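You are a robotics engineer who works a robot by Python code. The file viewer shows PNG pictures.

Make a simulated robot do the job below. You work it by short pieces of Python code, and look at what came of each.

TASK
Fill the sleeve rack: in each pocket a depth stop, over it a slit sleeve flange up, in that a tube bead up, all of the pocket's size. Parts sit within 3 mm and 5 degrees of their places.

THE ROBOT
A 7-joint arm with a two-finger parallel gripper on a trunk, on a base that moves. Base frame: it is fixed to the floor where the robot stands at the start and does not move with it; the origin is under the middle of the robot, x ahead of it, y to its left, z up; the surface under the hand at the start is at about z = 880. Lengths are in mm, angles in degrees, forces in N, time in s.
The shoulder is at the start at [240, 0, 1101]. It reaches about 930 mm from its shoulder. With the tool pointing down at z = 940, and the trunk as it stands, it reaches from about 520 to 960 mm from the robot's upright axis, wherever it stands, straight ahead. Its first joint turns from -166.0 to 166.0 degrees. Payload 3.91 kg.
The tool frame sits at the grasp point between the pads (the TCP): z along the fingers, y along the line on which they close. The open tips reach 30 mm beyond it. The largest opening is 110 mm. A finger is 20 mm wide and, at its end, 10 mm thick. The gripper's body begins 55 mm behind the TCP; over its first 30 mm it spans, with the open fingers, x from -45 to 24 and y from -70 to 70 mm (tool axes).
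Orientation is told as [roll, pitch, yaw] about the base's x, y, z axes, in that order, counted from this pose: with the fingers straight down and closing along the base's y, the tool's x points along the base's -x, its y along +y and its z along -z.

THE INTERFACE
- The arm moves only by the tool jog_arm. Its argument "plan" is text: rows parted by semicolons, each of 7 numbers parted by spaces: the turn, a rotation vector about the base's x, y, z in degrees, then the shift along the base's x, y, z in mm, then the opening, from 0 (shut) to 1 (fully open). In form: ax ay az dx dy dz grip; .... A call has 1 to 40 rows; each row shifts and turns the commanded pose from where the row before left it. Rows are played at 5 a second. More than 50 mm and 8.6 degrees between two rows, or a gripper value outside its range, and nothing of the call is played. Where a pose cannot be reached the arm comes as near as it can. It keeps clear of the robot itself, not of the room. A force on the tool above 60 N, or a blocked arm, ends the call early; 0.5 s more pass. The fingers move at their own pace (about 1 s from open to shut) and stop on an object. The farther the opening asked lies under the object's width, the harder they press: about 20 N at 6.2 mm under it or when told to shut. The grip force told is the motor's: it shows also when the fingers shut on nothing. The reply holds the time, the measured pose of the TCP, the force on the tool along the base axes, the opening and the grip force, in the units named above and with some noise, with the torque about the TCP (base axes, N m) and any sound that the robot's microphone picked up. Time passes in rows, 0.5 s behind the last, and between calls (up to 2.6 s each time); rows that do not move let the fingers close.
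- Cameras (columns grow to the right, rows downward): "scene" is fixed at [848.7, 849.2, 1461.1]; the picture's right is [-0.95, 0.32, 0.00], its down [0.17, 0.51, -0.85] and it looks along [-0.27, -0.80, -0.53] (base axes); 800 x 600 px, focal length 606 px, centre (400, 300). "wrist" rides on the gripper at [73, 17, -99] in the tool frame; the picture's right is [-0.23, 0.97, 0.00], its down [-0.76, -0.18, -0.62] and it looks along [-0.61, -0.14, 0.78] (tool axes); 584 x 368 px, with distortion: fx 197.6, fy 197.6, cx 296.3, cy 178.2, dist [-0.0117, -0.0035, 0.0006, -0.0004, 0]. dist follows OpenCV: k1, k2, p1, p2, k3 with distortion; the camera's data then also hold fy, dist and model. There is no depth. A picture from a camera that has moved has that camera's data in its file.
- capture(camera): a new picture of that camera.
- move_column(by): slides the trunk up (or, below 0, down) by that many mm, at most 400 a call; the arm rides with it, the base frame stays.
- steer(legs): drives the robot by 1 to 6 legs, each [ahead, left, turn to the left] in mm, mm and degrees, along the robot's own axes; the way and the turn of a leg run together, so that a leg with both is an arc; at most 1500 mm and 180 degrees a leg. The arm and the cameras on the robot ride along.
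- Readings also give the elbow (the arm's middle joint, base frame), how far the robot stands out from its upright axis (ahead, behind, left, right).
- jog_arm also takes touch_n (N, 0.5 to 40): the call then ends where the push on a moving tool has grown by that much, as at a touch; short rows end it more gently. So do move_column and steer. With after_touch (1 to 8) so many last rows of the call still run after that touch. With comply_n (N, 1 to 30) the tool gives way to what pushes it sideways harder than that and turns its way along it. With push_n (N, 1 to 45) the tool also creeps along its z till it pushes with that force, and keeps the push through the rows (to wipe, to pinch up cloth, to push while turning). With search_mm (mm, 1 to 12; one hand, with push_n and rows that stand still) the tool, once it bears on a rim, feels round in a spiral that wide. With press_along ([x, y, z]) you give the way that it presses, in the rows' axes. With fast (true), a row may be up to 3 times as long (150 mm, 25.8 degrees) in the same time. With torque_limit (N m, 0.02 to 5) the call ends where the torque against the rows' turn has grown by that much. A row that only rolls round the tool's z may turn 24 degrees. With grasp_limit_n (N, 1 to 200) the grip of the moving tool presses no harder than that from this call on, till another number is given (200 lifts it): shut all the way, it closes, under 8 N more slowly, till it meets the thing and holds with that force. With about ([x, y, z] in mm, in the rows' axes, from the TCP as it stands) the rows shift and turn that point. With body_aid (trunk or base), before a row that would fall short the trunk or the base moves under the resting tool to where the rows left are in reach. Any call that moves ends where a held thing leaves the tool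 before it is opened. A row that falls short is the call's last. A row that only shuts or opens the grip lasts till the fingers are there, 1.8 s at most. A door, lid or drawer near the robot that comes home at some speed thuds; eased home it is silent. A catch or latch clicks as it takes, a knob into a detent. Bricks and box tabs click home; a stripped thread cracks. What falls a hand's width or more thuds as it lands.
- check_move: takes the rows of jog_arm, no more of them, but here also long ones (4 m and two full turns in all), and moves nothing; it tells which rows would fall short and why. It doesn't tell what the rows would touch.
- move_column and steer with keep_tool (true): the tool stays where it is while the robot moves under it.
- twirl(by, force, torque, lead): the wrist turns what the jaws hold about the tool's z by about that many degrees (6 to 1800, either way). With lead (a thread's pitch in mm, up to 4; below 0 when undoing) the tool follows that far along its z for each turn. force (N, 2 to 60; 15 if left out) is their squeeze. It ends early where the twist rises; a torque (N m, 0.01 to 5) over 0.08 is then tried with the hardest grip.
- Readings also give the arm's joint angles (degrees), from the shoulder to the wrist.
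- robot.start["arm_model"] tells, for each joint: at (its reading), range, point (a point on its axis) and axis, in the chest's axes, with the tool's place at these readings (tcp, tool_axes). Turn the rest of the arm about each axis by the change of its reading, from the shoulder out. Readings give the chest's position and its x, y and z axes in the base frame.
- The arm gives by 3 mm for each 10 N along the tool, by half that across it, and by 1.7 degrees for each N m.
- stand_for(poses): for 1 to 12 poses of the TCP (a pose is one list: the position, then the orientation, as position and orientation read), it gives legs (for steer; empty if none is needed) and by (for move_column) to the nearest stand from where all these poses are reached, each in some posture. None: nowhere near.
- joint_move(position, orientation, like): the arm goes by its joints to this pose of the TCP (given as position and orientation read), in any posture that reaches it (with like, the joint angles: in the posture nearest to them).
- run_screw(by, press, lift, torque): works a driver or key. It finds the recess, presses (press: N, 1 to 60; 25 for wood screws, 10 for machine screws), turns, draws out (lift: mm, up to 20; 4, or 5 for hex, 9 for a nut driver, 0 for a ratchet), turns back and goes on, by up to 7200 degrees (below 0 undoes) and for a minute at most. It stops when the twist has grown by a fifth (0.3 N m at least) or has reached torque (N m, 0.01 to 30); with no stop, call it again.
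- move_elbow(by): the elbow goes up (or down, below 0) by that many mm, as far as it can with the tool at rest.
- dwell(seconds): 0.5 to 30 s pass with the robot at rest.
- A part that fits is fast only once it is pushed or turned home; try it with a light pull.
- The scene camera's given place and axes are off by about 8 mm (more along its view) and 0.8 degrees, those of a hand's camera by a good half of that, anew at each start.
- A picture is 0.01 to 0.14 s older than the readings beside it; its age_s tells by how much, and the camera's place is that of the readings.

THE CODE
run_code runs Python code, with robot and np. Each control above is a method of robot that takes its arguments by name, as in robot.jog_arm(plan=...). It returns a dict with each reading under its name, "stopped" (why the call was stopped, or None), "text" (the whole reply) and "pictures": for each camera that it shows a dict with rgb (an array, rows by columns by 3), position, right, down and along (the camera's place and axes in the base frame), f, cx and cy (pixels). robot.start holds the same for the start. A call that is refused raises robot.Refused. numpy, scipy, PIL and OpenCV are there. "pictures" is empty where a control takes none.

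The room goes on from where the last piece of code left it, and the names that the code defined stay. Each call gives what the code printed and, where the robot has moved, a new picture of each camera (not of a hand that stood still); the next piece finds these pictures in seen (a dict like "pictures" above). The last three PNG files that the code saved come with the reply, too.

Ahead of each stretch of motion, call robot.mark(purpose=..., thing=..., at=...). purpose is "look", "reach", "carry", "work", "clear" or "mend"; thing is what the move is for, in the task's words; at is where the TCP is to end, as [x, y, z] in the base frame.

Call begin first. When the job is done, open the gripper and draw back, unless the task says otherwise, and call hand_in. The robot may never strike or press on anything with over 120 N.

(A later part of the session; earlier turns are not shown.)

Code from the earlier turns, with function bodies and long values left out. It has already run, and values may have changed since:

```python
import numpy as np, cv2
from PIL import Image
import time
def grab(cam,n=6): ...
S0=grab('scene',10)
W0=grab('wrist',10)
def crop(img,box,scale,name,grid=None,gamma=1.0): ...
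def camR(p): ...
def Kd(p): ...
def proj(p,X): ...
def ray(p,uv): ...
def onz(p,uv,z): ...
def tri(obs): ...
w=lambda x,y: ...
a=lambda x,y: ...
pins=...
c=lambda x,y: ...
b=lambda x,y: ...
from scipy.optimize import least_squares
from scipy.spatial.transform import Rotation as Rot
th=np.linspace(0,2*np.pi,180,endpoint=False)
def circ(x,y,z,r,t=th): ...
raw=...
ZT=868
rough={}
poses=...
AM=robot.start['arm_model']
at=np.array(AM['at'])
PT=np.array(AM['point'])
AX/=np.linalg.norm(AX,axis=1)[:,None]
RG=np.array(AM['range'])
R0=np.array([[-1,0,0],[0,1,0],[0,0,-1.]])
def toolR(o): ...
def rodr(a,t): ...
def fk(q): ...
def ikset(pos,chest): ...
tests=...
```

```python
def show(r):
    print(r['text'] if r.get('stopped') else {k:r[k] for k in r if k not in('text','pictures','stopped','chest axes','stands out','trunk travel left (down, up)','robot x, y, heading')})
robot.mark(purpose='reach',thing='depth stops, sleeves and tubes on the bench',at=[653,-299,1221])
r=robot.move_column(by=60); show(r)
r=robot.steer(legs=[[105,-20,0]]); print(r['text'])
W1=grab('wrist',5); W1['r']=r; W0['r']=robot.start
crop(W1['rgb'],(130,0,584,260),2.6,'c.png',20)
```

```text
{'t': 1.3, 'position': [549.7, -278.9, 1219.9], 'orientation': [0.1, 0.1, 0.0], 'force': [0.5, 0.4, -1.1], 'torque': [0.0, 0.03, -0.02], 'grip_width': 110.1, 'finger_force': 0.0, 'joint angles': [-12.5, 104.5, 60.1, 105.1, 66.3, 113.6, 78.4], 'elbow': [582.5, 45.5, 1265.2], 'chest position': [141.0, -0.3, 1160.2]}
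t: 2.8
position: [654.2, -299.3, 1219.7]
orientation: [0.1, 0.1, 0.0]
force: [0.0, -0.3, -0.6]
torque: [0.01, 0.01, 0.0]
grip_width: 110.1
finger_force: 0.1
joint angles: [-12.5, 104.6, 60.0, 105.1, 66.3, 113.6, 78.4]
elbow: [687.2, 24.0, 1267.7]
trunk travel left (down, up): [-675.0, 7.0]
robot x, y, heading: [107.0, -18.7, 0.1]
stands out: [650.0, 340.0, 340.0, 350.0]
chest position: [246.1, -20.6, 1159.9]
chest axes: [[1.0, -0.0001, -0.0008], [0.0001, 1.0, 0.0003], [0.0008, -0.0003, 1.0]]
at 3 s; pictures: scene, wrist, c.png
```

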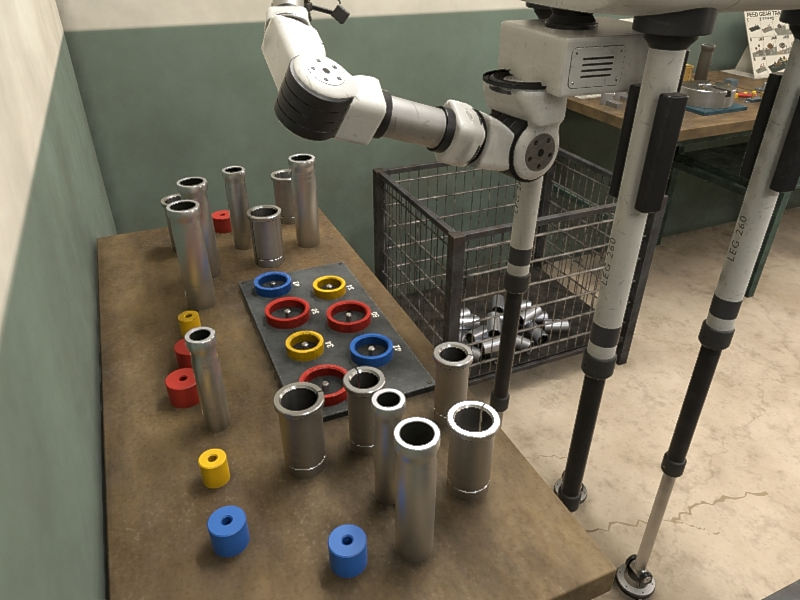

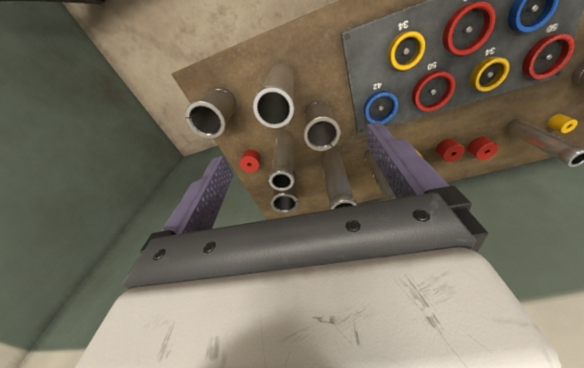

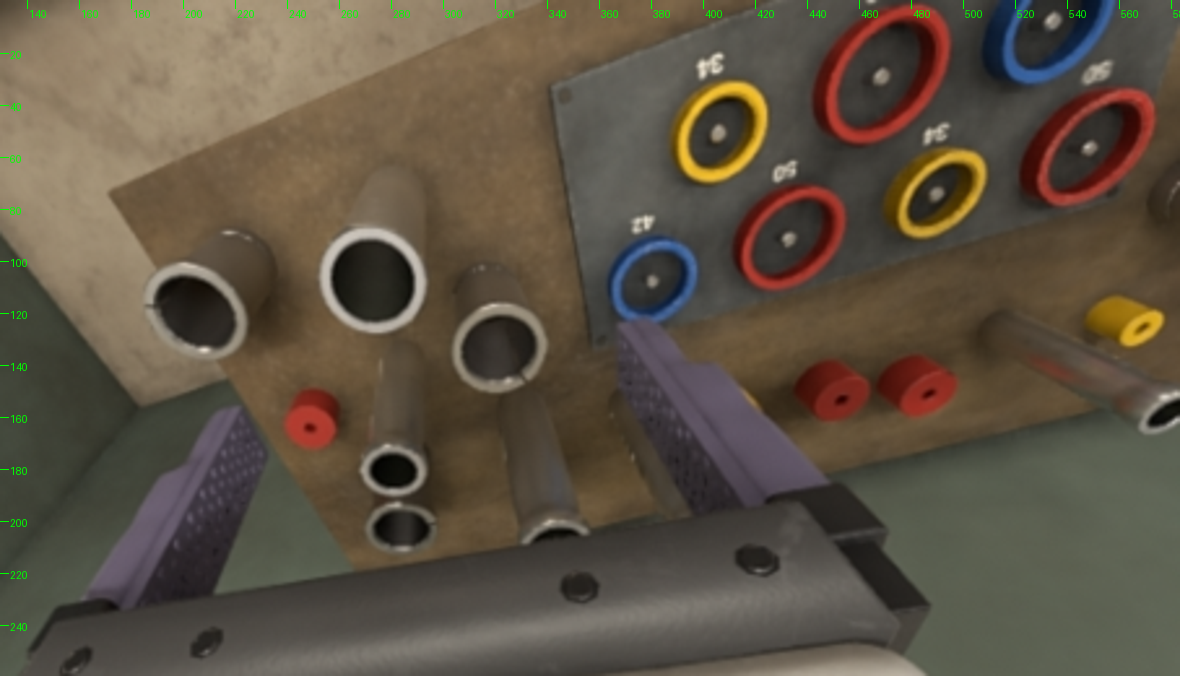

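```python
w1=lambda x,y:(130+x/2.6-.5,y/2.6-.5)
for k,u,v in [('SF',(286,174.4),w1(196,310)),('SG',(176,199),w1(401,527)),('SE',(263.5,211.5),w1(499,347)),('TD',(301.1,157.5),w1(373,279)),('TE',(233,169),w1(394,470)),('r3',(221.9,214),w1(310,428))]:
    print(k,tri([(S0,u),(W1,v)]))
src=r'''
from scipy.ndimage import map_coordinates, binary_dilation, gaussian_filter1d
from scipy.sparse import lil_matrix
from PIL import ImageDraw
_p=robot.start['pictures']['wrist']
def ortho(M):
    u,s_,vt=np.linalg.svd(M); return u@vt
_Rt=toolR(robot.start['orientation'])
MC=_Rt.T@(_p['position']-np.array(robot.start['position'])); MR=ortho(camR(_p))@_Rt   # rows: cam axes in tool frame
def toolpose(p):
    Rt=ortho(camR(p)).T@MR; return p['position']-Rt@MC,Rt
def rv(v): return Rot.from_rotvec(np.radians(v)).as_matrix()
def cal(p,mount=None,dv=None):
    q=dict(p)
    if 'dist' in p:
        m=PAR['mount'] if mount is None else mount
        d=p.get('dv',np.zeros(6)) if dv is None else dv
        if 'tp' not in p: p['tp']=toolpose(p)
        t,Rt=p['tp']; t=t+d[:3]; Rt=rv(d[3:])@Rt
        q['position']=t+Rt@(MC+m[:3]); R=rv(m[3:6])@MR@Rt.T
    else:
        m=PAR['scene'] if mount is None else mount
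        q['position']=p['position']+m[:3]; R=rv(m[3:6])@ortho(camR(p))
    q['right'],q['down'],q['along']=R; return q
def gmask(p):
    im=p['rgb']; m=np.zeros(im.shape[:2],np.uint8)
    if 'dist' in p:
        cv2.fillPoly(m,[np.array([(70,368),(122,280),(148,230),(430,190),(458,184),(490,232),(480,255),(565,368)])],1)
        R,G,B=[im[...,i].astype(float) for i in range(3)]
        pur=((B>G*1.04+1)&(R>G*1.02)&(R<B*1.25)).astype(np.uint8)
        pur=cv2.morphologyEx(pur,cv2.MORPH_OPEN,np.ones((3,3),np.uint8))
        wd=p['r']['grip_width']; t,Rt=toolpose(p); c=cal(p,dv=np.zeros(6))
        for sg in(-1,1):
            P=np.array([[x,sg*(wd/2+y),z] for x in(-11,11) for y,z in[(0,30),(10,30),(17,0),(0,-55),(18,-55)]])
            cv2.fillConvexPoly(m,cv2.convexHull(np.round(proj(c,t+P@Rt.T)).astype(np.int32)),1)
        m=cv2.dilate(m,np.ones((7,7),np.uint8))
    return m>0
# object: dict(kind,size,xy,base) ; base is a key of DIM
def dims(o):
    k,s=o['kind'],o['size']; zb=DIM[o['base']] if isinstance(o['base'],str) else o['base']
    return zb,zb+DIM[hkey(o)],DIM['%so%d'%(k,s)]
def hkey(o): return 'Th%d'%o['size'] if o['kind']=='T' else o['kind']+'h'
def occluded(C,X,objs,me):
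    occ=np.zeros(len(X),bool); D=X-C
    for n,o in objs.items():
        if n==me: continue
        z0,z1,r=dims(o); r+=2.5; z1+=2
        e=C[:2]-o['xy']; A=(D[:,:2]**2).sum(1); B=D[:,:2]@e; Cc=e@e-r*r; disc=B*B-A*Cc; ok=disc>0; sq=np.sqrt(np.maximum(disc,0))
        t0=(-B-sq)/A; t1=(-B+sq)/A; ta=(z1-C[2])/D[:,2]; tb=(z0-C[2])/D[:,2]
        lo=np.maximum(np.maximum(t0,np.minimum(ta,tb)),0); hi=np.minimum(np.minimum(t1,np.maximum(ta,tb)),1)
        if o['kind']=='P' and np.linalg.norm(o['xy']-objs[me]['xy'])<10: 
            occ|=X[:,2]<z1+1; continue
        occ|=ok&(hi>lo)
    return occ
def samples(c,o):
    k,s=o['kind'],o['size']; z0,z1,ro=dims(o); C=c['position']; e=C[:2]-o['xy']; d=np.linalg.norm(e); a0=np.arctan2(e[1],e[0])
    T=np.linspace(0,2*np.pi,48,endpoint=False); out=[]
    def near(r,t,mg=0): return np.cos(t-a0)>r/d+mg
    def add(rk,t,fr,side=False):
        for tt,ff in np.broadcast(t,fr): out.append((rk,tt,ff,side))
    ko='%so%d'%(k,s); ki='%si%d'%(k,s)
    if k in 'PD':
        add(ko,T[~near(ro,T,-.05)],1.); add(ko,T[near(ro,T,.05)],0.)
    if k=='P':
        ri=DIM[ki]
        for fr,za,zb in[(1.,z1,z0),(0.,z0,z1)]:
            X=circ(*o['xy'],za,ri,T); Y=C+(X-C)*(zb-C[2])/(za-C[2]); add(ki,T[np.linalg.norm(Y[:,:2]-o['xy'],axis=1)<ri-4],fr)
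    if k=='D':
        if d>ro:
            for sg in(-1,1): add(ko,a0+sg*np.arccos(ro/d),np.linspace(.15,.85,6),True)
        add(ko,T[near(ro,T,.2)],1.)
    if k in 'ST':
        add(ko,T[~near(ro,T,0)],1.); add(ki,T if k=='T' else T[near(DIM[ki],T,.2)],1.)
        kb='%sb%d'%(k,s)
        if d>ro*1.5:
            for sg in(-1,1): add(kb,a0+sg*np.arccos(DIM[kb]/d),np.linspace(.2,.75,8),True)
    return out
def pts3(o,S,DIM_,xy=None,dt=0):
    zb=DIM_[o['base']] if isinstance(o['base'],str) else o['base']; h=DIM_[hkey(o)]; xy=o['xy'] if xy is None else xy
    r=np.array([DIM_[k] for k in S['keys']])[S['ki']]; t=S['t']+dt*(~S['side']); fr=S['fr']+dt*S['side']
    return np.c_[xy[0]+r*np.cos(t),xy[1]+r*np.sin(t),zb+h*fr]
def edges(p,objs,n,rad=3.,mask=None):
    c=cal(p); o=objs[n]; L=samples(c,o)
    if not L: return None
    keys=sorted({l[0] for l in L})
    S=dict(keys=keys,ki=np.array([keys.index(l[0]) for l in L]),t=np.array([l[1] for l in L]),fr=np.array([l[2] for l in L]),side=np.array([l[3] for l in L]))
    X=pts3(o,S,DIM); cc=(X-c['position'])@camR(c).T
    ok=(cc[:,2]>20)&(np.hypot(cc[:,0],cc[:,1])<1.9*cc[:,2])
    u=proj(c,X); tn=proj(c,pts3(o,S,DIM,dt=1e-3))-u; tn/=np.linalg.norm(tn,axis=1)[:,None]; nn=np.c_[tn[:,1],-tn[:,0]]
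    H,W=p['rgb'].shape[:2]; ok&=(u[:,0]>4)&(u[:,0]<W-5)&(u[:,1]>4)&(u[:,1]<H-5); ok&=~occluded(c['position'],X,objs,n)
    if 'mask' not in p: p['mask']=gmask(p)
    ui=np.clip(np.round(np.nan_to_num(u)),0,[W-1,H-1]).astype(int); ok&=~p['mask'][ui[:,1],ui[:,0]]
    if ok.sum()<8: return None
    s=np.arange(-rad-1,rad+1.01,.125); Q=u[:,None]+s[None,:,None]*nn[:,None]; Q[~ok]=5
    pr=np.stack([map_coordinates(p['rgb'][...,i].astype(float),[Q[...,1]+PO,Q[...,0]+PO],order=1,mode='nearest') for i in range(3)],-1)
    g=np.linalg.norm(gaussian_filter1d(pr,5,axis=1,order=1,mode='nearest'),axis=2)*8
    pk=np.zeros_like(g,bool); pk[:,1:-1]=(g[:,1:-1]>=g[:,:-2])&(g[:,1:-1]>g[:,2:])
    sc_=g*pk*np.exp(-.5*(s/(rad*.8))**2)*(np.abs(s)<=rad); j=sc_.argmax(1); ok&=sc_.max(1)>4
    if ok.sum()<8: return None
    S['uv']=u+s[j][:,None]*nn; S['n']=nn; S['g']=g[np.arange(len(j)),j]
    for k in['ki','t','fr','side','uv','n','g']: S[k]=S[k][ok]
    return S
PO=-0.5
def res(c,o,S,DIM_,xy=None): return ((proj(c,pts3(o,S,DIM_,xy))-S['uv'])*S['n']).sum(1)
def overlay(p,objs,name,box=None,scale=2,names=None,E=None):
    c=cal(p); H,W=p['rgb'].shape[:2]; box=box or (0,0,W,H)
    im=Image.fromarray(np.clip(p['rgb'],0,255).astype(np.uint8)).crop(box); im=im.resize((int(im.width*scale),int(im.height*scale)),Image.BICUBIC); d=ImageDraw.Draw(im)
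    for n in names or objs:
        S=edges(p,objs,n)
        if S is None: continue
        for U,col in[(proj(c,pts3(objs[n],S,DIM)),(0,255,0)),(S['uv'],(255,0,255))][::-1]:
            for x,y in (U+PO+.5-box[:2])*scale: d.ellipse([x-1,y-1,x+1,y+1],fill=col)
    im.save(name)
'''
exec(src)
DIM={'ZT':868.,'ZP':878.,'Ph':18.,'Dh':35.,'Sh':110.,'Th34':150.,'Th42':170.,'Th50':190.}
for s_ in(34,42,50):
    h=s_/2; DIM.update({'Po%d'%s_:h+13,'Pi%d'%s_:h+6.5,'Do%d'%s_:h-.5,'So%d'%s_:h+8.7,'Si%d'%s_:h+3,'Sb%d'%s_:h+5.5,'To%d'%s_:h+1.5,'Ti%d'%s_:h-4,'Tb%d'%s_:h})
DIM0=dict(DIM)
PAR={'mount':np.zeros(6),'scene':np.zeros(6)}
size=dict(SA=42,SB=34,SC=34,SD=42,SE=50,SF=50,SG=50,TA=34,TB=42,TC=34,TD=50,TE=42,TF=50,TG=50)
OB={}
for k,q in rough.items():
    if k in size: OB[k]=dict(kind=k[0],size=size[k],xy=q[:2].copy(),base='ZT')
    else: OB[k]=dict(kind='D' if k[0].islower() else 'P',size={'y':34,'b':42,'r':50}[k[0].lower()],xy=q[:2].copy(),base='ZT' if k[0].islower() else 'ZP')
print(MC,MR)
overlay(S0,OB,'a.png',(140,140,520,600),2.6); overlay(W1,OB,'b.png',(130,0,584,260),2.6)
```

```text
SF (array([ 676.98, -478.29,  968.41]), [array([-1. , -0.3]), array([-0.1, -1.3])])
SG (array([ 914.24, -393.85,  974.2 ]), [array([-0.4, -0.3]), array([ 0. , -0.4])])
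SE (array([ 753.22, -275.43,  973.24]), [array([-0.3, -0.1]), array([ 0. , -0.3])])
TD (array([ 661.04, -334.69, 1052.58]), [array([-0.4, -0.1]), array([ 0. , -0.7])])
TE (array([ 795.98, -362.84, 1036.03]), [array([-1.2, -0.8]), array([ 0.1, -1.5])])
r3 (array([ 830.63, -467.55,  898.71]), [array([-1.3, -0.8]), array([ 0.1, -1.3])])
[ 72.67  16.07 -98.55] [[-0.23  0.97  0.  ]
 [-0.76 -0.18 -0.63]
 [-0.61 -0.14  0.78]]
at 3 s; pictures: a.png, b.png
```

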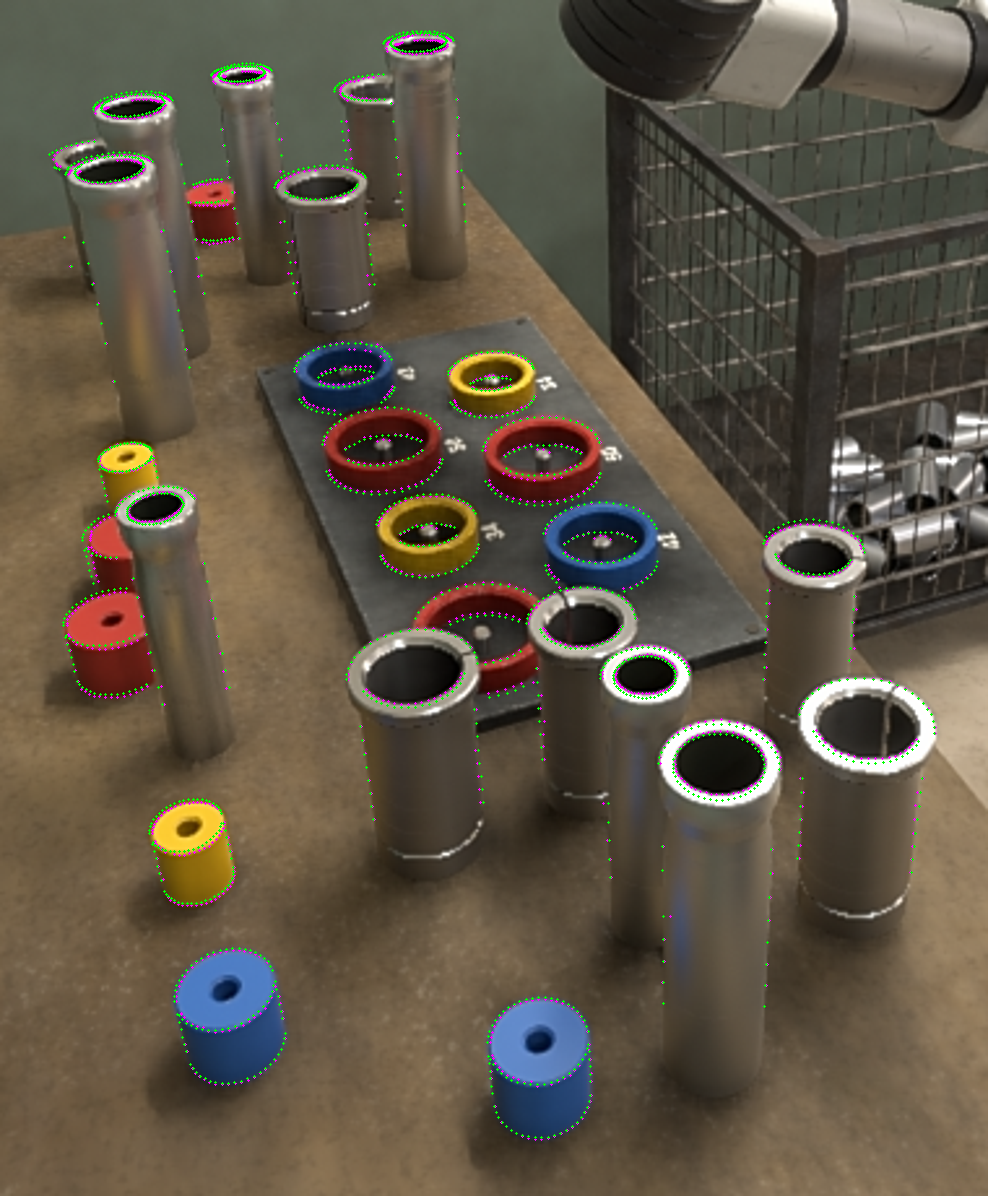

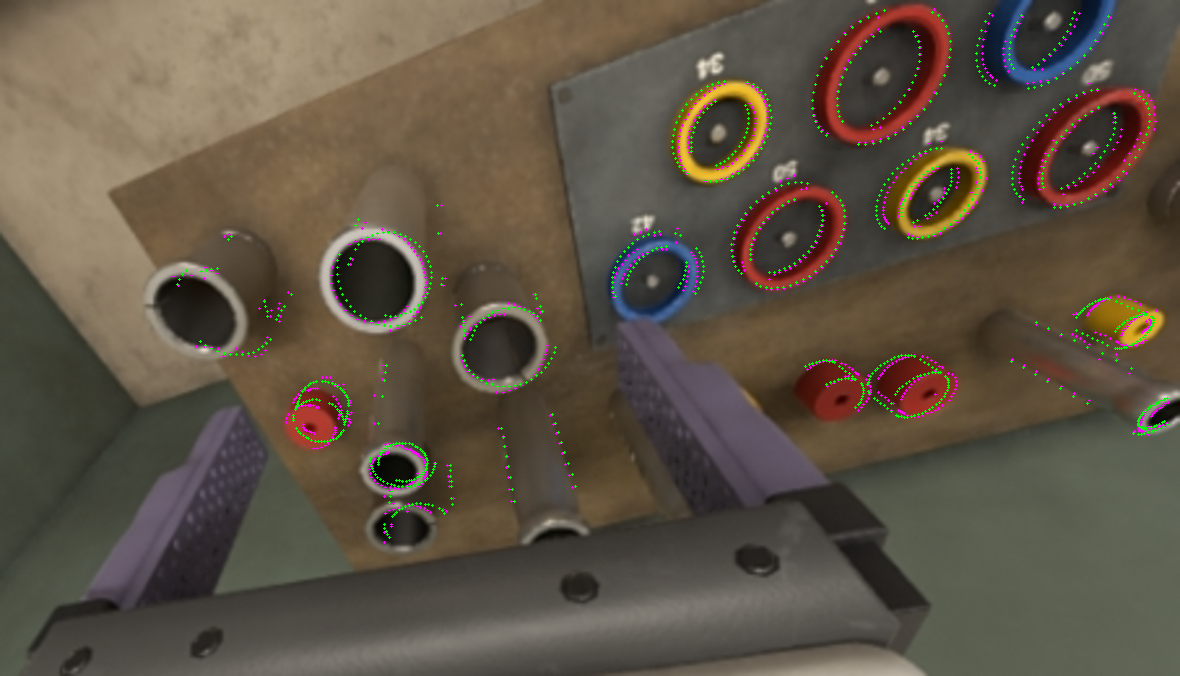

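```python
MC=np.array([73.04,17.0,-99.0])
for p in (W0,W1):
    p.pop('tp',None); t,Rt=toolpose(p); print(t,p['r']['position'],Rot.from_matrix(Rt@R0.T).as_euler('xyz',degrees=True),p['position'])
# tool-frame axes of the camera, as built (no reading noise)
rx=np.array([-0.2268,0.9739,0]); al=np.array([-0.6076,-0.1415,0.7815]); al/=np.linalg.norm(al); MR=ortho(np.array([rx,np.cross(al,rx),al]))
for p in (W0,W1):
    p.pop('tp',None); t,Rt=toolpose(p); print(t,Rot.from_matrix(Rt@R0.T).as_euler('xyz',degrees=True))
PTS=[]
for k in ['Y1','R2','B2','R1','Y2','R3']:
    PTS+= [(S0,k,pins[k][0]),(W0,k,pins[k][1])]
PTS+=[(S0,'B1',a(216,163))]
for k,v in dict(Y1=(718,133),R2=(881,76),B2=(1053,20),B1=(653,281),R1=(789,239),Y2=(936,194),R3=(1090,147),SF=(196,310),SG=(401,527),SE=(499,347),TD=(373,279),TE=(394,470),r3=(310,428),r1=(841,399),r2=(929,393),y2=(1142,327)).items(): PTS.append((W1,k,w1(*v)))
for k,v in dict(TD=(388,600),SE=(520,594),r3=(309,635),r2=(995,602),y2=(1232,537),TC=(1253,662)).items(): PTS.append((W0,k,w(*v)))
for k in raw:
    if k not in('SF','SG','r1'): PTS.append((S0,k,raw[k][0]))
names=list(OB)
def f(v):
    out=[]; cams={id(S0):cal(S0,v[:6]),id(W0):cal(W0,v[6:12]),id(W1):cal(W1,v[6:12])}
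    for p,k,uv in PTS:
        i=names.index(k); o=OB[k]; z=v[13] if o['kind']=='P' else v[12]+DIM[hkey(o)]
        out+=list((proj(cams[id(p)],[*v[14+2*i:16+2*i],z])[0]-np.array(uv)-.5)/.4)
    return np.r_[out,v[:3]/5,v[3:6]/.5,v[6:9]/3,v[9:12]/.3]
v0=np.r_[np.zeros(12),868,892,np.concatenate([OB[k]['xy'] for k in names])]
r_=least_squares(f,v0,loss='soft_l1'); v=r_.x; print(v[:14],np.std(r_.fun)*.4)
PAR['scene']=v[:6];PAR['mount']=v[6:12];DIM['ZT']=v[12];DIM['ZP']=v[12]+11; DIM['Ph']=16
for i,k in enumerate(names): OB[k]['xy']=v[14+2*i:16+2*i].copy()
src2=r'''
import copy
def snap(p):
    p['objs']=dict(OB); return p
def BA(views,iters=2,rad=2.5,free_dims=True,free_cal=True,verbose=True,maxd=900):
  for it in range(iters):
    E=[]; ol=[]; oi={}
    for vi,p in enumerate(views):
        c=cal(p)
        for n,o in p['objs'].items():
            if n in p.get('skip',()) or o.get('held'): continue
            S=edges(p,p['objs'],n,rad)
            if S is None: continue
            if id(o) not in oi: oi[id(o)]=len(ol); ol.append(o)
            sg=(0.8 if 'dist' in p else 0.7)*np.where(S['side']&(o['kind'] in 'ST'),2.5,1.)*np.clip(12/S['g'],1,2.5)
            E.append((vi,o,S,sg))
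    dk=list(DIM); nD=len(dk); iD=12; iV=iD+nD; iO=iV+6*len(views); N=iO+2*len(ol)
    for inner in range(4):
        H=np.zeros((N,N)); g=np.zeros(N); allr=[[] for _ in views]; CC=[]
        for p in views:
            wr='dist' in p; m=PAR['mount' if wr else 'scene']; d=p.setdefault('dv',np.zeros(6)); e=np.eye(6)*1e-3
            CC.append((cal(p),[cal(p,m+e[i]) for i in range(6)],[cal(p,None,d+e[i]) for i in range(6)] if wr else []))
        for vi,o,S,sg in E:
            c,cm,cd=CC[vi]; X=pts3(o,S,DIM); fr=lambda cc:((proj(cc,X)-S['uv'])*S['n']).sum(1); r0=fr(c); J=[];I=[]
            for i,cc in enumerate(cm): J.append(fr(cc)); I.append(i+(0 if cd else 6))
            for i,cc in enumerate(cd): J.append(fr(cc)); I.append(iV+6*vi+i)
            for k in S['keys']+[hkey(o)]+([o['base']] if isinstance(o['base'],str) else []):
                D=dict(DIM); D[k]+=1e-3; J.append(res(c,o,S,D)); I.append(iD+dk.index(k))
            for i in range(2): J.append(res(c,o,S,DIM,o['xy']+np.eye(2)[i]*1e-3)); I.append(iO+2*oi[id(o)]+i)
            J=(np.array(J)-r0).T*1e3; w_=1/sg**2/(1+(r0/.5)**2)
            H[np.ix_(I,I)]+=J.T@(J*w_[:,None]); g[I]+=J.T@(w_*r0); allr[vi]+=list(r0)
        x=np.r_[PAR['mount'],PAR['scene'],[DIM[k]-DIM0[k] for k in dk],np.concatenate([p['dv'] for p in views]),np.zeros(2*len(ol))]
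        sd=np.r_[[3]*3,[.3]*3,[6]*3,[.5]*3,[DSD.get(k,10 if k[0]=='Z' else 2) for k in dk],VSD*len(views),[30]*(2*len(ol))]
        H+=np.diag(1/sd**2); g+=x/sd**2; dx=-np.linalg.solve(H,g)
        PAR['mount']=PAR['mount']+dx[:6]; PAR['scene']=PAR['scene']+dx[6:12]
        for i,k in enumerate(dk): DIM[k]+=dx[iD+i]
        for i,p in enumerate(views): p['dv']=p['dv']+dx[iV+6*i:iV+6*i+6]
        for i,o in enumerate(ol): o['xy']=o['xy']+dx[iO+2*i:iO+2*i+2]
  sdv=np.sqrt(np.diag(np.linalg.inv(H)))
  for i,o in enumerate(ol): o['sd']=sdv[iO+2*i:iO+2*i+2]
  if verbose:
    print('mount',PAR['mount'],sdv[:6],'scene',PAR['scene']); print({k:round(float(v),1) for k,v in DIM.items()},'sdZT %.2f'%sdv[iD])
    for p,r in list(zip(views,allr))[-verbose if verbose>1 else 0:]: print(p['dv'],len(r),'mad %.2f'%np.median(np.abs(r)) if len(r) else '')
DSD={}; VSD=[.5]*3+[.07]*3
def lst(ns=None):
    print('; '.join('%s %.1f %.1f'%(k,*OB[k]['xy']) for k in (ns or OB)))
'''
exec(src2)
VIEWS=[snap(S0),snap(W0),snap(W1)]
t0=time.time(); BA(VIEWS,4); lst(); print(time.time()-t0)
overlay(S0,OB,'a.png',(140,140,520,600),2.6); overlay(W1,OB,'b.png',(130,0,584,260),2.6)
```

```text
[ 548.77 -280.23 1160.44] [548.4, -279.3, 1160.9] [ 0.1  0.1 -0. ] [ 475.9 -263.4 1259.6]
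[ 654.46 -300.78 1219.92] [654.2, -299.3, 1219.7] [ 0.09  0.2  -0.1 ] [ 581.8 -283.8 1319.2]
[ 548.94 -280.42 1160.6 ] [-0.01  0.   -0.  ]
[ 654.63 -300.97 1220.07] [-0.02  0.1  -0.1 ]
[  0.6    0.77  -2.31  -0.65  -0.09   0.14   0.24  -0.23  -0.84  -0.41   0.16  -0.54 873.95 899.07] 0.21113583617879295
mount [ 0.13 -1.34  0.33 -0.33 -0.05 -0.36] [2.57 2.59 2.52 0.1  0.13 0.15] scene [ 0.51  5.39 -3.48 -0.75  0.02  0.29]
{'ZT': 874.0, 'ZP': 885.5, 'Ph': 17.6, 'Dh': 34.1, 'Sh': 109.3, 'Th34': 148.7, 'Th42': 168.9, 'Th50': 188.9, 'Po34': 29.3, 'Pi34': 23.6, 'Do34': 16.4, 'So34': 25.3, 'Si34': 19.0, 'Sb34': 22.0, 'To34': 18.3, 'Ti34': 12.4, 'Tb34': 16.8, 'Po42': 33.3, 'Pi42': 27.8, 'Do42': 20.2, 'So42': 29.5, 'Si42': 22.7, 'Sb42': 25.7, 'To42': 22.5, 'Ti42': 16.5, 'Tb42': 21.0, 'Po50': 37.3, 'Pi50': 31.8, 'Do50': 24.2, 'So50': 33.1, 'Si50': 26.9, 'Sb50': 29.9, 'To50': 26.3, 'Ti50': 20.4, 'Tb50': 25.1} sdZT 2.86
[0. 0. 0. 0. 0. 0.] 1778 mad 0.13
[-0.4  -0.15  0.09  0.01  0.03 -0.04] 694 mad 0.13
[ 0.4   0.11 -0.1   0.01 -0.02  0.03] 1142 mad 0.13
SA 786.9 294.8; SB 704.0 284.7; SC 578.9 269.5; SD 604.8 390.9; SE 751.9 -275.2; SF 677.0 -471.3; SG 900.3 -390.7; TA 700.4 374.2; TB 696.0 451.8; TC 887.9 185.1; TD 660.3 -332.8; TE 794.2 -362.1; TF 874.9 -260.6; TG 892.9 -149.1; y1 913.5 -54.5; y2 896.7 284.2; r1 913.0 33.0; r2 926.4 113.6; r3 827.0 -462.5; b1 887.9 382.6; b2 769.6 447.7; B1 763.3 -140.5; Y1 666.4 -96.6; R1 753.4 -35.5; R2 656.6 8.1; Y2 743.4 69.3; B2 646.7 113.0; R3 733.7 174.1
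2.651668071746826
at 3 s; pictures: a.png, b.png
```

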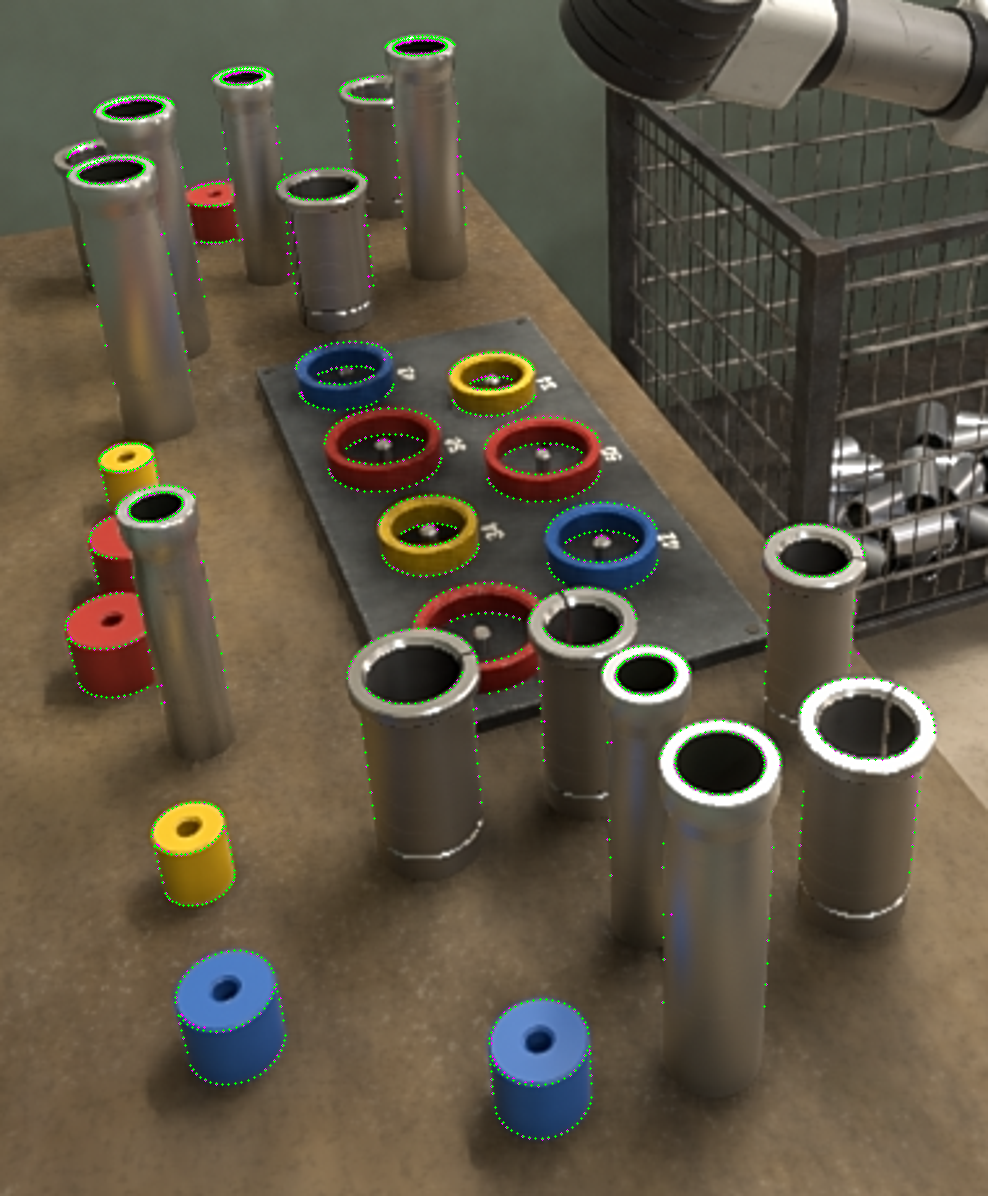

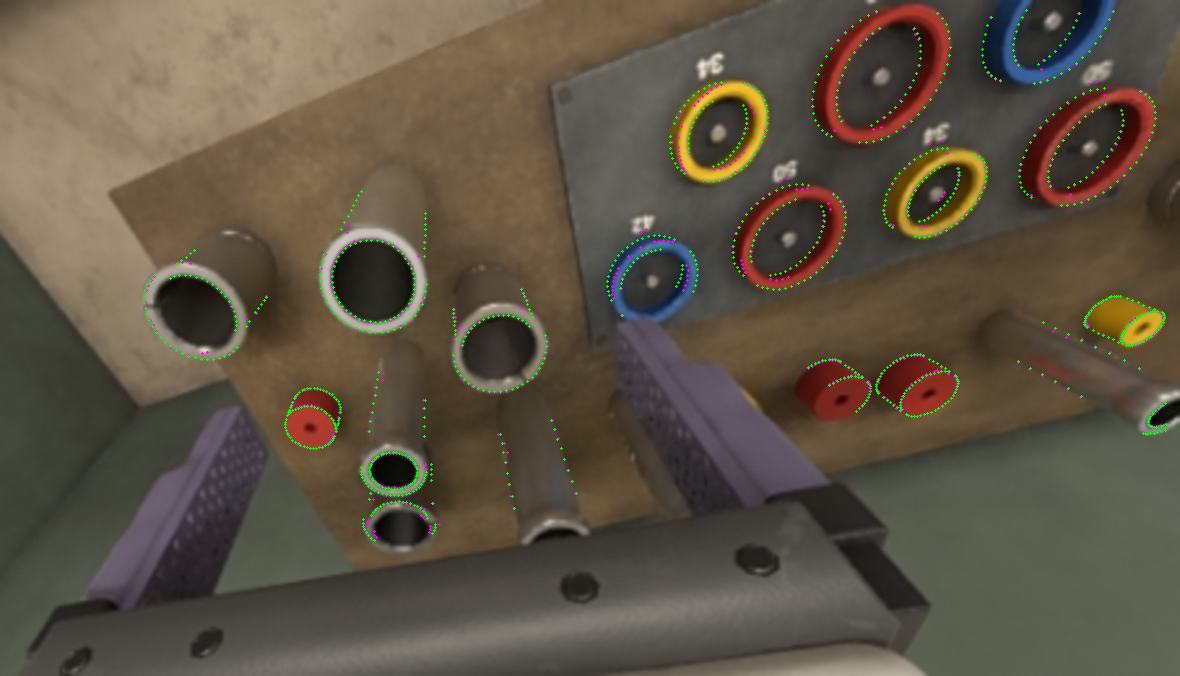

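```python
src3=r'''
CMD=np.array([654.4,-299.8,1219.9,0.,0.,110.])  # x y z yaw tilt(about tool y) width
def ori(w): return Rot.from_euler('z',w[3],degrees=True)*Rot.from_euler('y',w[4],degrees=True)
def path(wps,blend=45,vmax=46,acc=16,start=None,v0=0,v1=0):
    P=[np.array(CMD if start is None else start,float)]+[np.array(w,float) for w in wps]
    wt=np.array([1,1,1,5.6,5.6,0.]); L=lambda d:np.maximum(np.linalg.norm(d[...,:3],axis=-1),5.6*np.hypot(d[...,3],d[...,4]))
    bl=np.broadcast_to(blend,(max(len(P)-2,0),)) if np.ndim(blend)==0 else blend
    Q=[P[0]]; t=np.linspace(0,1,25)[1:,None]
    for i in range(1,len(P)-1):
        la,lb=L(P[i]-P[i-1]),L(P[i+1]-P[i]); b=bl[i-1]
        A=P[i]+(P[i-1]-P[i])*min(b/la,.5 if i>1 else .9); B=P[i]+(P[i+1]-P[i])*min(b/lb,.5 if i<len(P)-2 else .9)
        Q+=list(Q[-1]+(A-Q[-1])*t); Q+=list((1-t)**2*A+2*t*(1-t)*P[i]+t*t*B)
    Q+=list(Q[-1]+(P[-1]-Q[-1])*t); Q=np.array(Q); s=np.r_[0,np.cumsum(L(np.diff(Q,axis=0))+1e-9)]
    n=1
    while True:
        k=np.arange(n); v=np.minimum(vmax,np.minimum(v0+acc*(k+.6),v1+acc*(n-k-.4)))
        if v.sum()>=s[-1]: break
        n+=1
    ss=np.r_[0,np.cumsum(v)]/v.sum()*s[-1]
    return np.array([np.interp(ss,s,Q[:,j]) for j in range(6)]).T
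def rows(W):
    out=[]; Wr=np.round(W,2)
    for a_,b_ in zip(Wr[:-1],Wr[1:]):
        r=(ori(b_)*ori(a_).inv()).as_rotvec(degrees=True)
        out.append('%.3f %.3f %.3f %.2f %.2f %.2f %.3f'%(*r,*(b_-a_)[:3],np.clip(b_[5]/110,0,1)))
    return '; '.join(out)
def boxpts(x0,x1,y0,y1,z0,z1,st=5):
    g=[np.linspace(a_,b_,max(2,int(abs(b_-a_)/st)+2)) for a_,b_ in((x0,x1),(y0,y1),(z0,z1))]
    P=np.stack(np.meshgrid(*g,indexing='ij'),-1); m=np.ones(P.shape[:3],bool); m[1:-1,1:-1,1:-1]=False; return P[m]
BODY=np.vstack([boxpts(-45,24,-70,70,-85,-55),boxpts(-48,35,-72,72,-170,-85,8)]); CAMB=boxpts(60,100,-5,42,-128,-88,8)
def gpts(wd):
    F=[boxpts(-10,10,s*wd/2,s*(wd/2+10),0,30) for s in(-1,1)]+[boxpts(-11,11,s*wd/2,s*(wd/2+17),-55,0) for s in(-1,1)]
    return {'fing':np.vstack(F),'body':BODY,'cam':CAMB}
def clearance(W,held=None,skip=(),sub=3,top=4):
    W=np.atleast_2d(W)
    if len(W)>1:
        t=np.arange(0,len(W)-1+1e-6,1/sub); W=np.array([np.interp(t,np.arange(len(W)),W[:,j]) for j in range(6)]).T
    best={}
    for i,w_ in enumerate(W):
        Rt=ori(w_).as_matrix()@R0
        G={k:w_[:3]+P@Rt.T for k,P in gpts(w_[5] if not held else 2*dims(OB[held[0]])[2]).items()}
        if held:
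            o=OB[held[0]]; h=DIM[hkey(o)]; rb=DIM.get('%sb%d'%(o['kind'],o['size']),dims(o)[2])
            G['part']=np.vstack([circ(w_[0],w_[1],w_[2]-held[1],rb,th[::6]),circ(w_[0],w_[1],w_[2]-held[1]+h-12,dims(o)[2],th[::6])])
        for n,o in OB.items():
            if n in skip or (held and n==held[0]) or np.linalg.norm(o['xy']-w_[:2])>220: continue
            z0,z1,r=dims(o)
            for k,X in G.items():
                dr=np.linalg.norm(X[:,:2]-o['xy'],axis=1)-r; dz=X[:,2]-z1
                d=np.where((dr>0)&(dz>0),np.hypot(dr,dz),np.maximum(dr,dz)).min()
                if d<best.get((n,k),(1e9,))[0]: best[(n,k)]=(d,i/sub)
        X=np.vstack(list(G.values())); d=((WALLP-X[:,:2])@WALLN).min()
        if d<best.get(('wall',''),(1e9,))[0]: best[('wall','')]=(d,i/sub)
    return [(k[0]+'/'+k[1],round(float(v[0]),1),round(v[1],1)) for k,v in sorted(best.items(),key=lambda kv:kv[1][0])[:top]]
def armclear(r):
    P=fk(np.array(r['joint angles']))[2]+np.array(r['chest position']); t=np.linspace(0,1,30)[:,None]
    X=np.vstack([P[1]+(P[3]-P[1])*t,P[3]+(P[5]-P[3])*t]); out=[]
    for n,o in OB.items():
        if o.get('held'): continue
        z0,z1,rr=dims(o); out.append((round(float(np.hypot(np.maximum(np.linalg.norm(X[:,:2]-o['xy'],axis=1)-rr,0),np.maximum(X[:,2]-z1,0)).min())),n))
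    return min(out)
LOG=[]
def go(W,**kw):
    global CMD,LAST
    r=robot.jog_arm(plan=rows(W),**kw); LAST=r
    CMD=np.round(W[-1],2).copy(); LOG.append((CMD.copy(),{k:v for k,v in r.items() if k!='pictures'}))
    known=('stopped','text','pictures','t','position','orientation','force','torque','grip_width','finger_force','joint angles','elbow','trunk travel left (down, up)','robot x, y, heading','stands out','chest position','chest axes')
    print('t',r['t'],'cmd',CMD[:5],'err',np.array(r['position'])-CMD[:3],r['orientation'],'F',r['force'],'T',r['torque'],'w',r['grip_width'],r['finger_force'],'| elbow',r['elbow'],'chest z',r['chest position'][2],'arm',armclear(r),'STOP '+str(r['stopped']) if r['stopped'] else '',{k:v for k,v in r.items() if k not in known})
    return r
def view(n=4,add=True):
    p=grab('wrist',n); p['r']=LAST; p['cmd']=CMD.copy(); snap(p); p['skip']={k for k,o in OB.items() if o.get('held')}
    p['objs']={k:o for k,o in OB.items() if not o.get('held')}
    t,Rt=toolpose(p); print('campose',t-CMD[:3],Rot.from_matrix(Rt@R0.T).as_euler('xyz',degrees=True))
    p['tp']=((t+np.array(LAST['position']))/2,ortho(Rt+toolR(LAST['orientation'])))
    if add: VIEWS.append(p)
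    return p
'''
exec(src3)
e=onz(cal(S0),[(97.5,238.5),(108.5,598),(614,570),(318,210)],DIM['ZT']); print(e)
WALLP=e[0,:2]; d=e[1,:2]-e[0,:2]; WALLN=np.array([d[1],-d[0]])/np.linalg.norm(d); print(WALLN)
# finger overlay
c=cal(W1,dv=np.zeros(6)); t,Rt=W1['tp']
box=(150,110,470,250); sc_=3.8
im=Image.fromarray(W1['rgb'].astype(np.uint8)).crop(box); im=im.resize((int(im.width*sc_),int(im.height*sc_)),Image.BICUBIC); d=ImageDraw.Draw(im)
for sg in(-1,1):
    P=np.array([[x,sg*(55+y),z] for x in(-10,10) for y,z in[(0,30),(10,30),(0,15),(0,0),(0,-15),(0,-30),(0,-55)]])
    for x,y in (proj(c,t+P@Rt.T)-box[:2])*sc_: d.ellipse([x-2,y-2,x+2,y+2],fill=(0,255,0))
im.save('a.png')
x,y=OB['r1']['xy']
Wp=path([[730,-40,1130,60,0,90],[x,y,1000,90,0,75]],blend=90); print(len(Wp),clearance(Wp)); print(robot.check_move(plan=rows(Wp))['text'])
print(clearance([x,y,925,90,0,75]))
```

```text
[[1096.1  -496.39  873.98]
 [1012.72  412.42  873.98]
 [ 503.44  547.09  873.98]
 [ 603.97 -503.26  873.98]]
[1.   0.09]
16 [('wall/', 57.9, 15.0), ('TG/cam', 61.2, 14.0), ('r1/fing', 63.4, 15.0), ('r2/fing', 79.9, 15.0)]
every row is in reach
[('r1/fing', 13.3, 0.0), ('r2/fing', 50.4, 0.0), ('TG/cam', 55.8, 0.0), ('wall/', 57.9, 0.0)]
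at 3 s; pictures: scene, wrist, a.png
```

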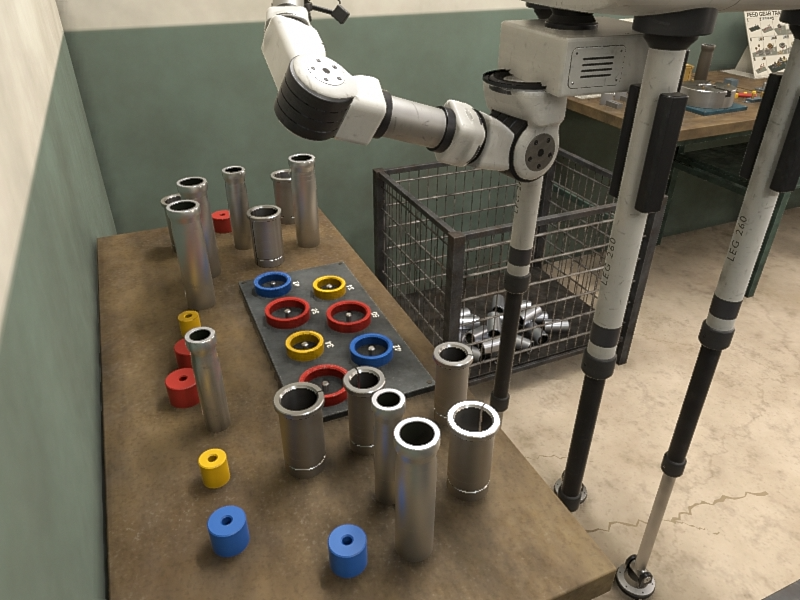

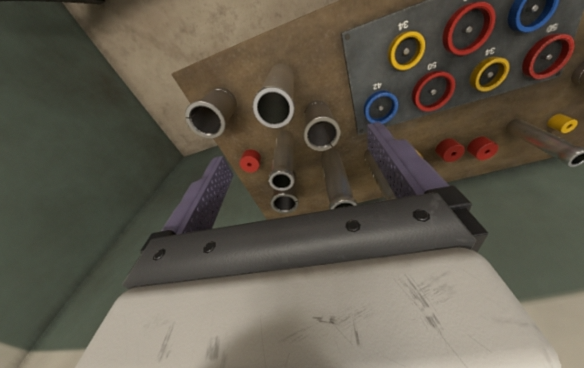

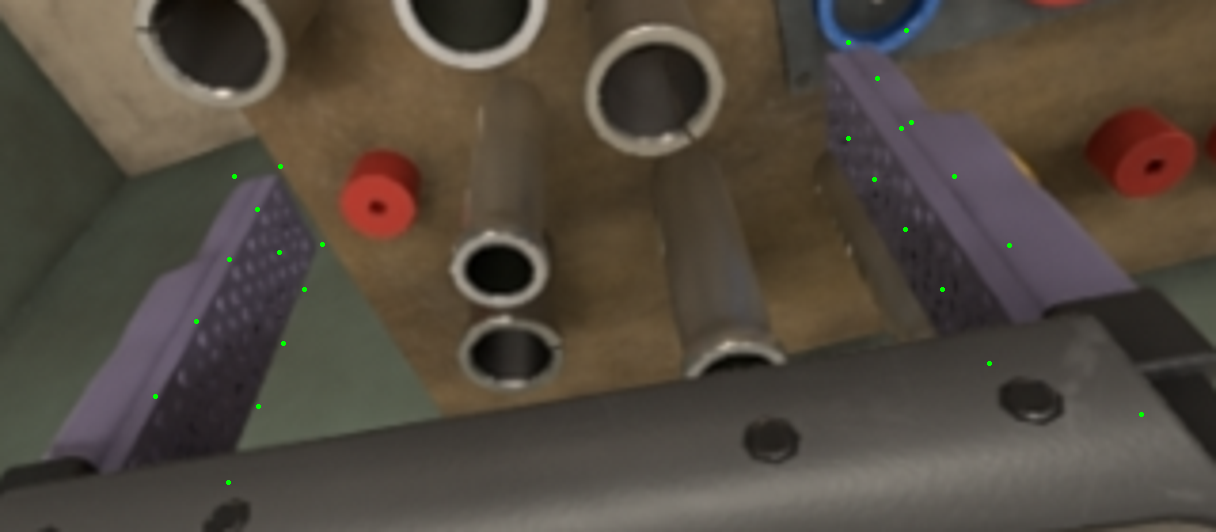

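```python
x,y=OB['r1']['xy']
robot.mark(purpose='reach',thing='depth stop 50',at=[x,y,926])
Wp=path([[730,-40,1130,60,0,90],[x,y,985,90,0,72]],blend=90)
r=go(Wp); p=view(); BA(VIEWS,3,rad=5,verbose=False); BA(VIEWS,2); lst()
overlay(p,OB,'b.png',None,2.2)
S1=grab('scene',3); crop(S1['rgb'],(40,60,340,400),3.3,'a.png',20)
```

```text
t 6.3 cmd [913.04  32.95 985.    90.     0.  ] err [1.46 1.55 0.  ] [-0.3, -0.2, 90.1] F [0.5, 0.4, 0.1] T [-0.01, 0.0, 0.0] w 72.2 0.1 | elbow [608.5, 226.8, 1201.3] chest z 1160.0 arm (196, 'TC')  {"joints allow a turn about the tool's z of": [120.0, -230.0]}
campose [ 2.14  0.45 -0.68] [-0.25  0.04 90.12]
mount [ 0.59 -1.34  0.07 -0.35 -0.1  -0.36] [1.1  0.97 2.52 0.07 0.12 0.15] scene [ 1.09  7.48 -4.55 -0.84 -0.01  0.26]
{'ZT': 874.1, 'ZP': 885.4, 'Ph': 17.6, 'Dh': 34.0, 'Sh': 109.9, 'Th34': 148.6, 'Th42': 169.0, 'Th50': 189.1, 'Po34': 29.3, 'Pi34': 23.7, 'Do34': 16.4, 'So34': 25.4, 'Si34': 18.8, 'Sb34': 22.2, 'To34': 18.3, 'Ti34': 12.4, 'Tb34': 16.8, 'Po42': 33.3, 'Pi42': 27.9, 'Do42': 20.2, 'So42': 29.4, 'Si42': 22.6, 'Sb42': 25.6, 'To42': 22.5, 'Ti42': 16.5, 'Tb42': 21.0, 'Po50': 37.4, 'Pi50': 31.9, 'Do50': 24.2, 'So50': 32.8, 'Si50': 27.1, 'Sb50': 29.9, 'To50': 26.3, 'Ti50': 20.4, 'Tb50': 25.0} sdZT 2.68
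[0. 0. 0. 0. 0. 0.] 1781 mad 0.14
[-0.38 -0.17  0.07  0.    0.02 -0.03] 694 mad 0.13
[ 0.37  0.13 -0.15  0.01 -0.05  0.02] 1138 mad 0.13
[-0.   -0.01  0.07 -0.05  0.    0.01] 320 mad 0.80
SA 787.1 297.3; SB 704.4 287.4; SC 579.4 272.2; SD 605.5 393.5; SE 751.5 -274.7; SF 676.6 -470.8; SG 900.2 -385.2; TA 700.6 376.0; TB 696.4 454.0; TC 887.9 186.5; TD 659.7 -332.5; TE 793.7 -361.8; TF 874.6 -260.0; TG 892.6 -148.0; y1 913.0 -53.3; y2 896.6 285.6; r1 913.0 33.9; r2 926.2 114.9; r3 826.7 -462.2; b1 887.9 384.2; b2 769.8 449.4; B1 763.0 -140.0; Y1 666.0 -96.0; R1 753.1 -34.8; R2 656.2 8.9; Y2 743.2 70.1; B2 646.4 113.9; R3 733.4 175.2
at 6 s; pictures: scene, wrist, b.png, a.png
```

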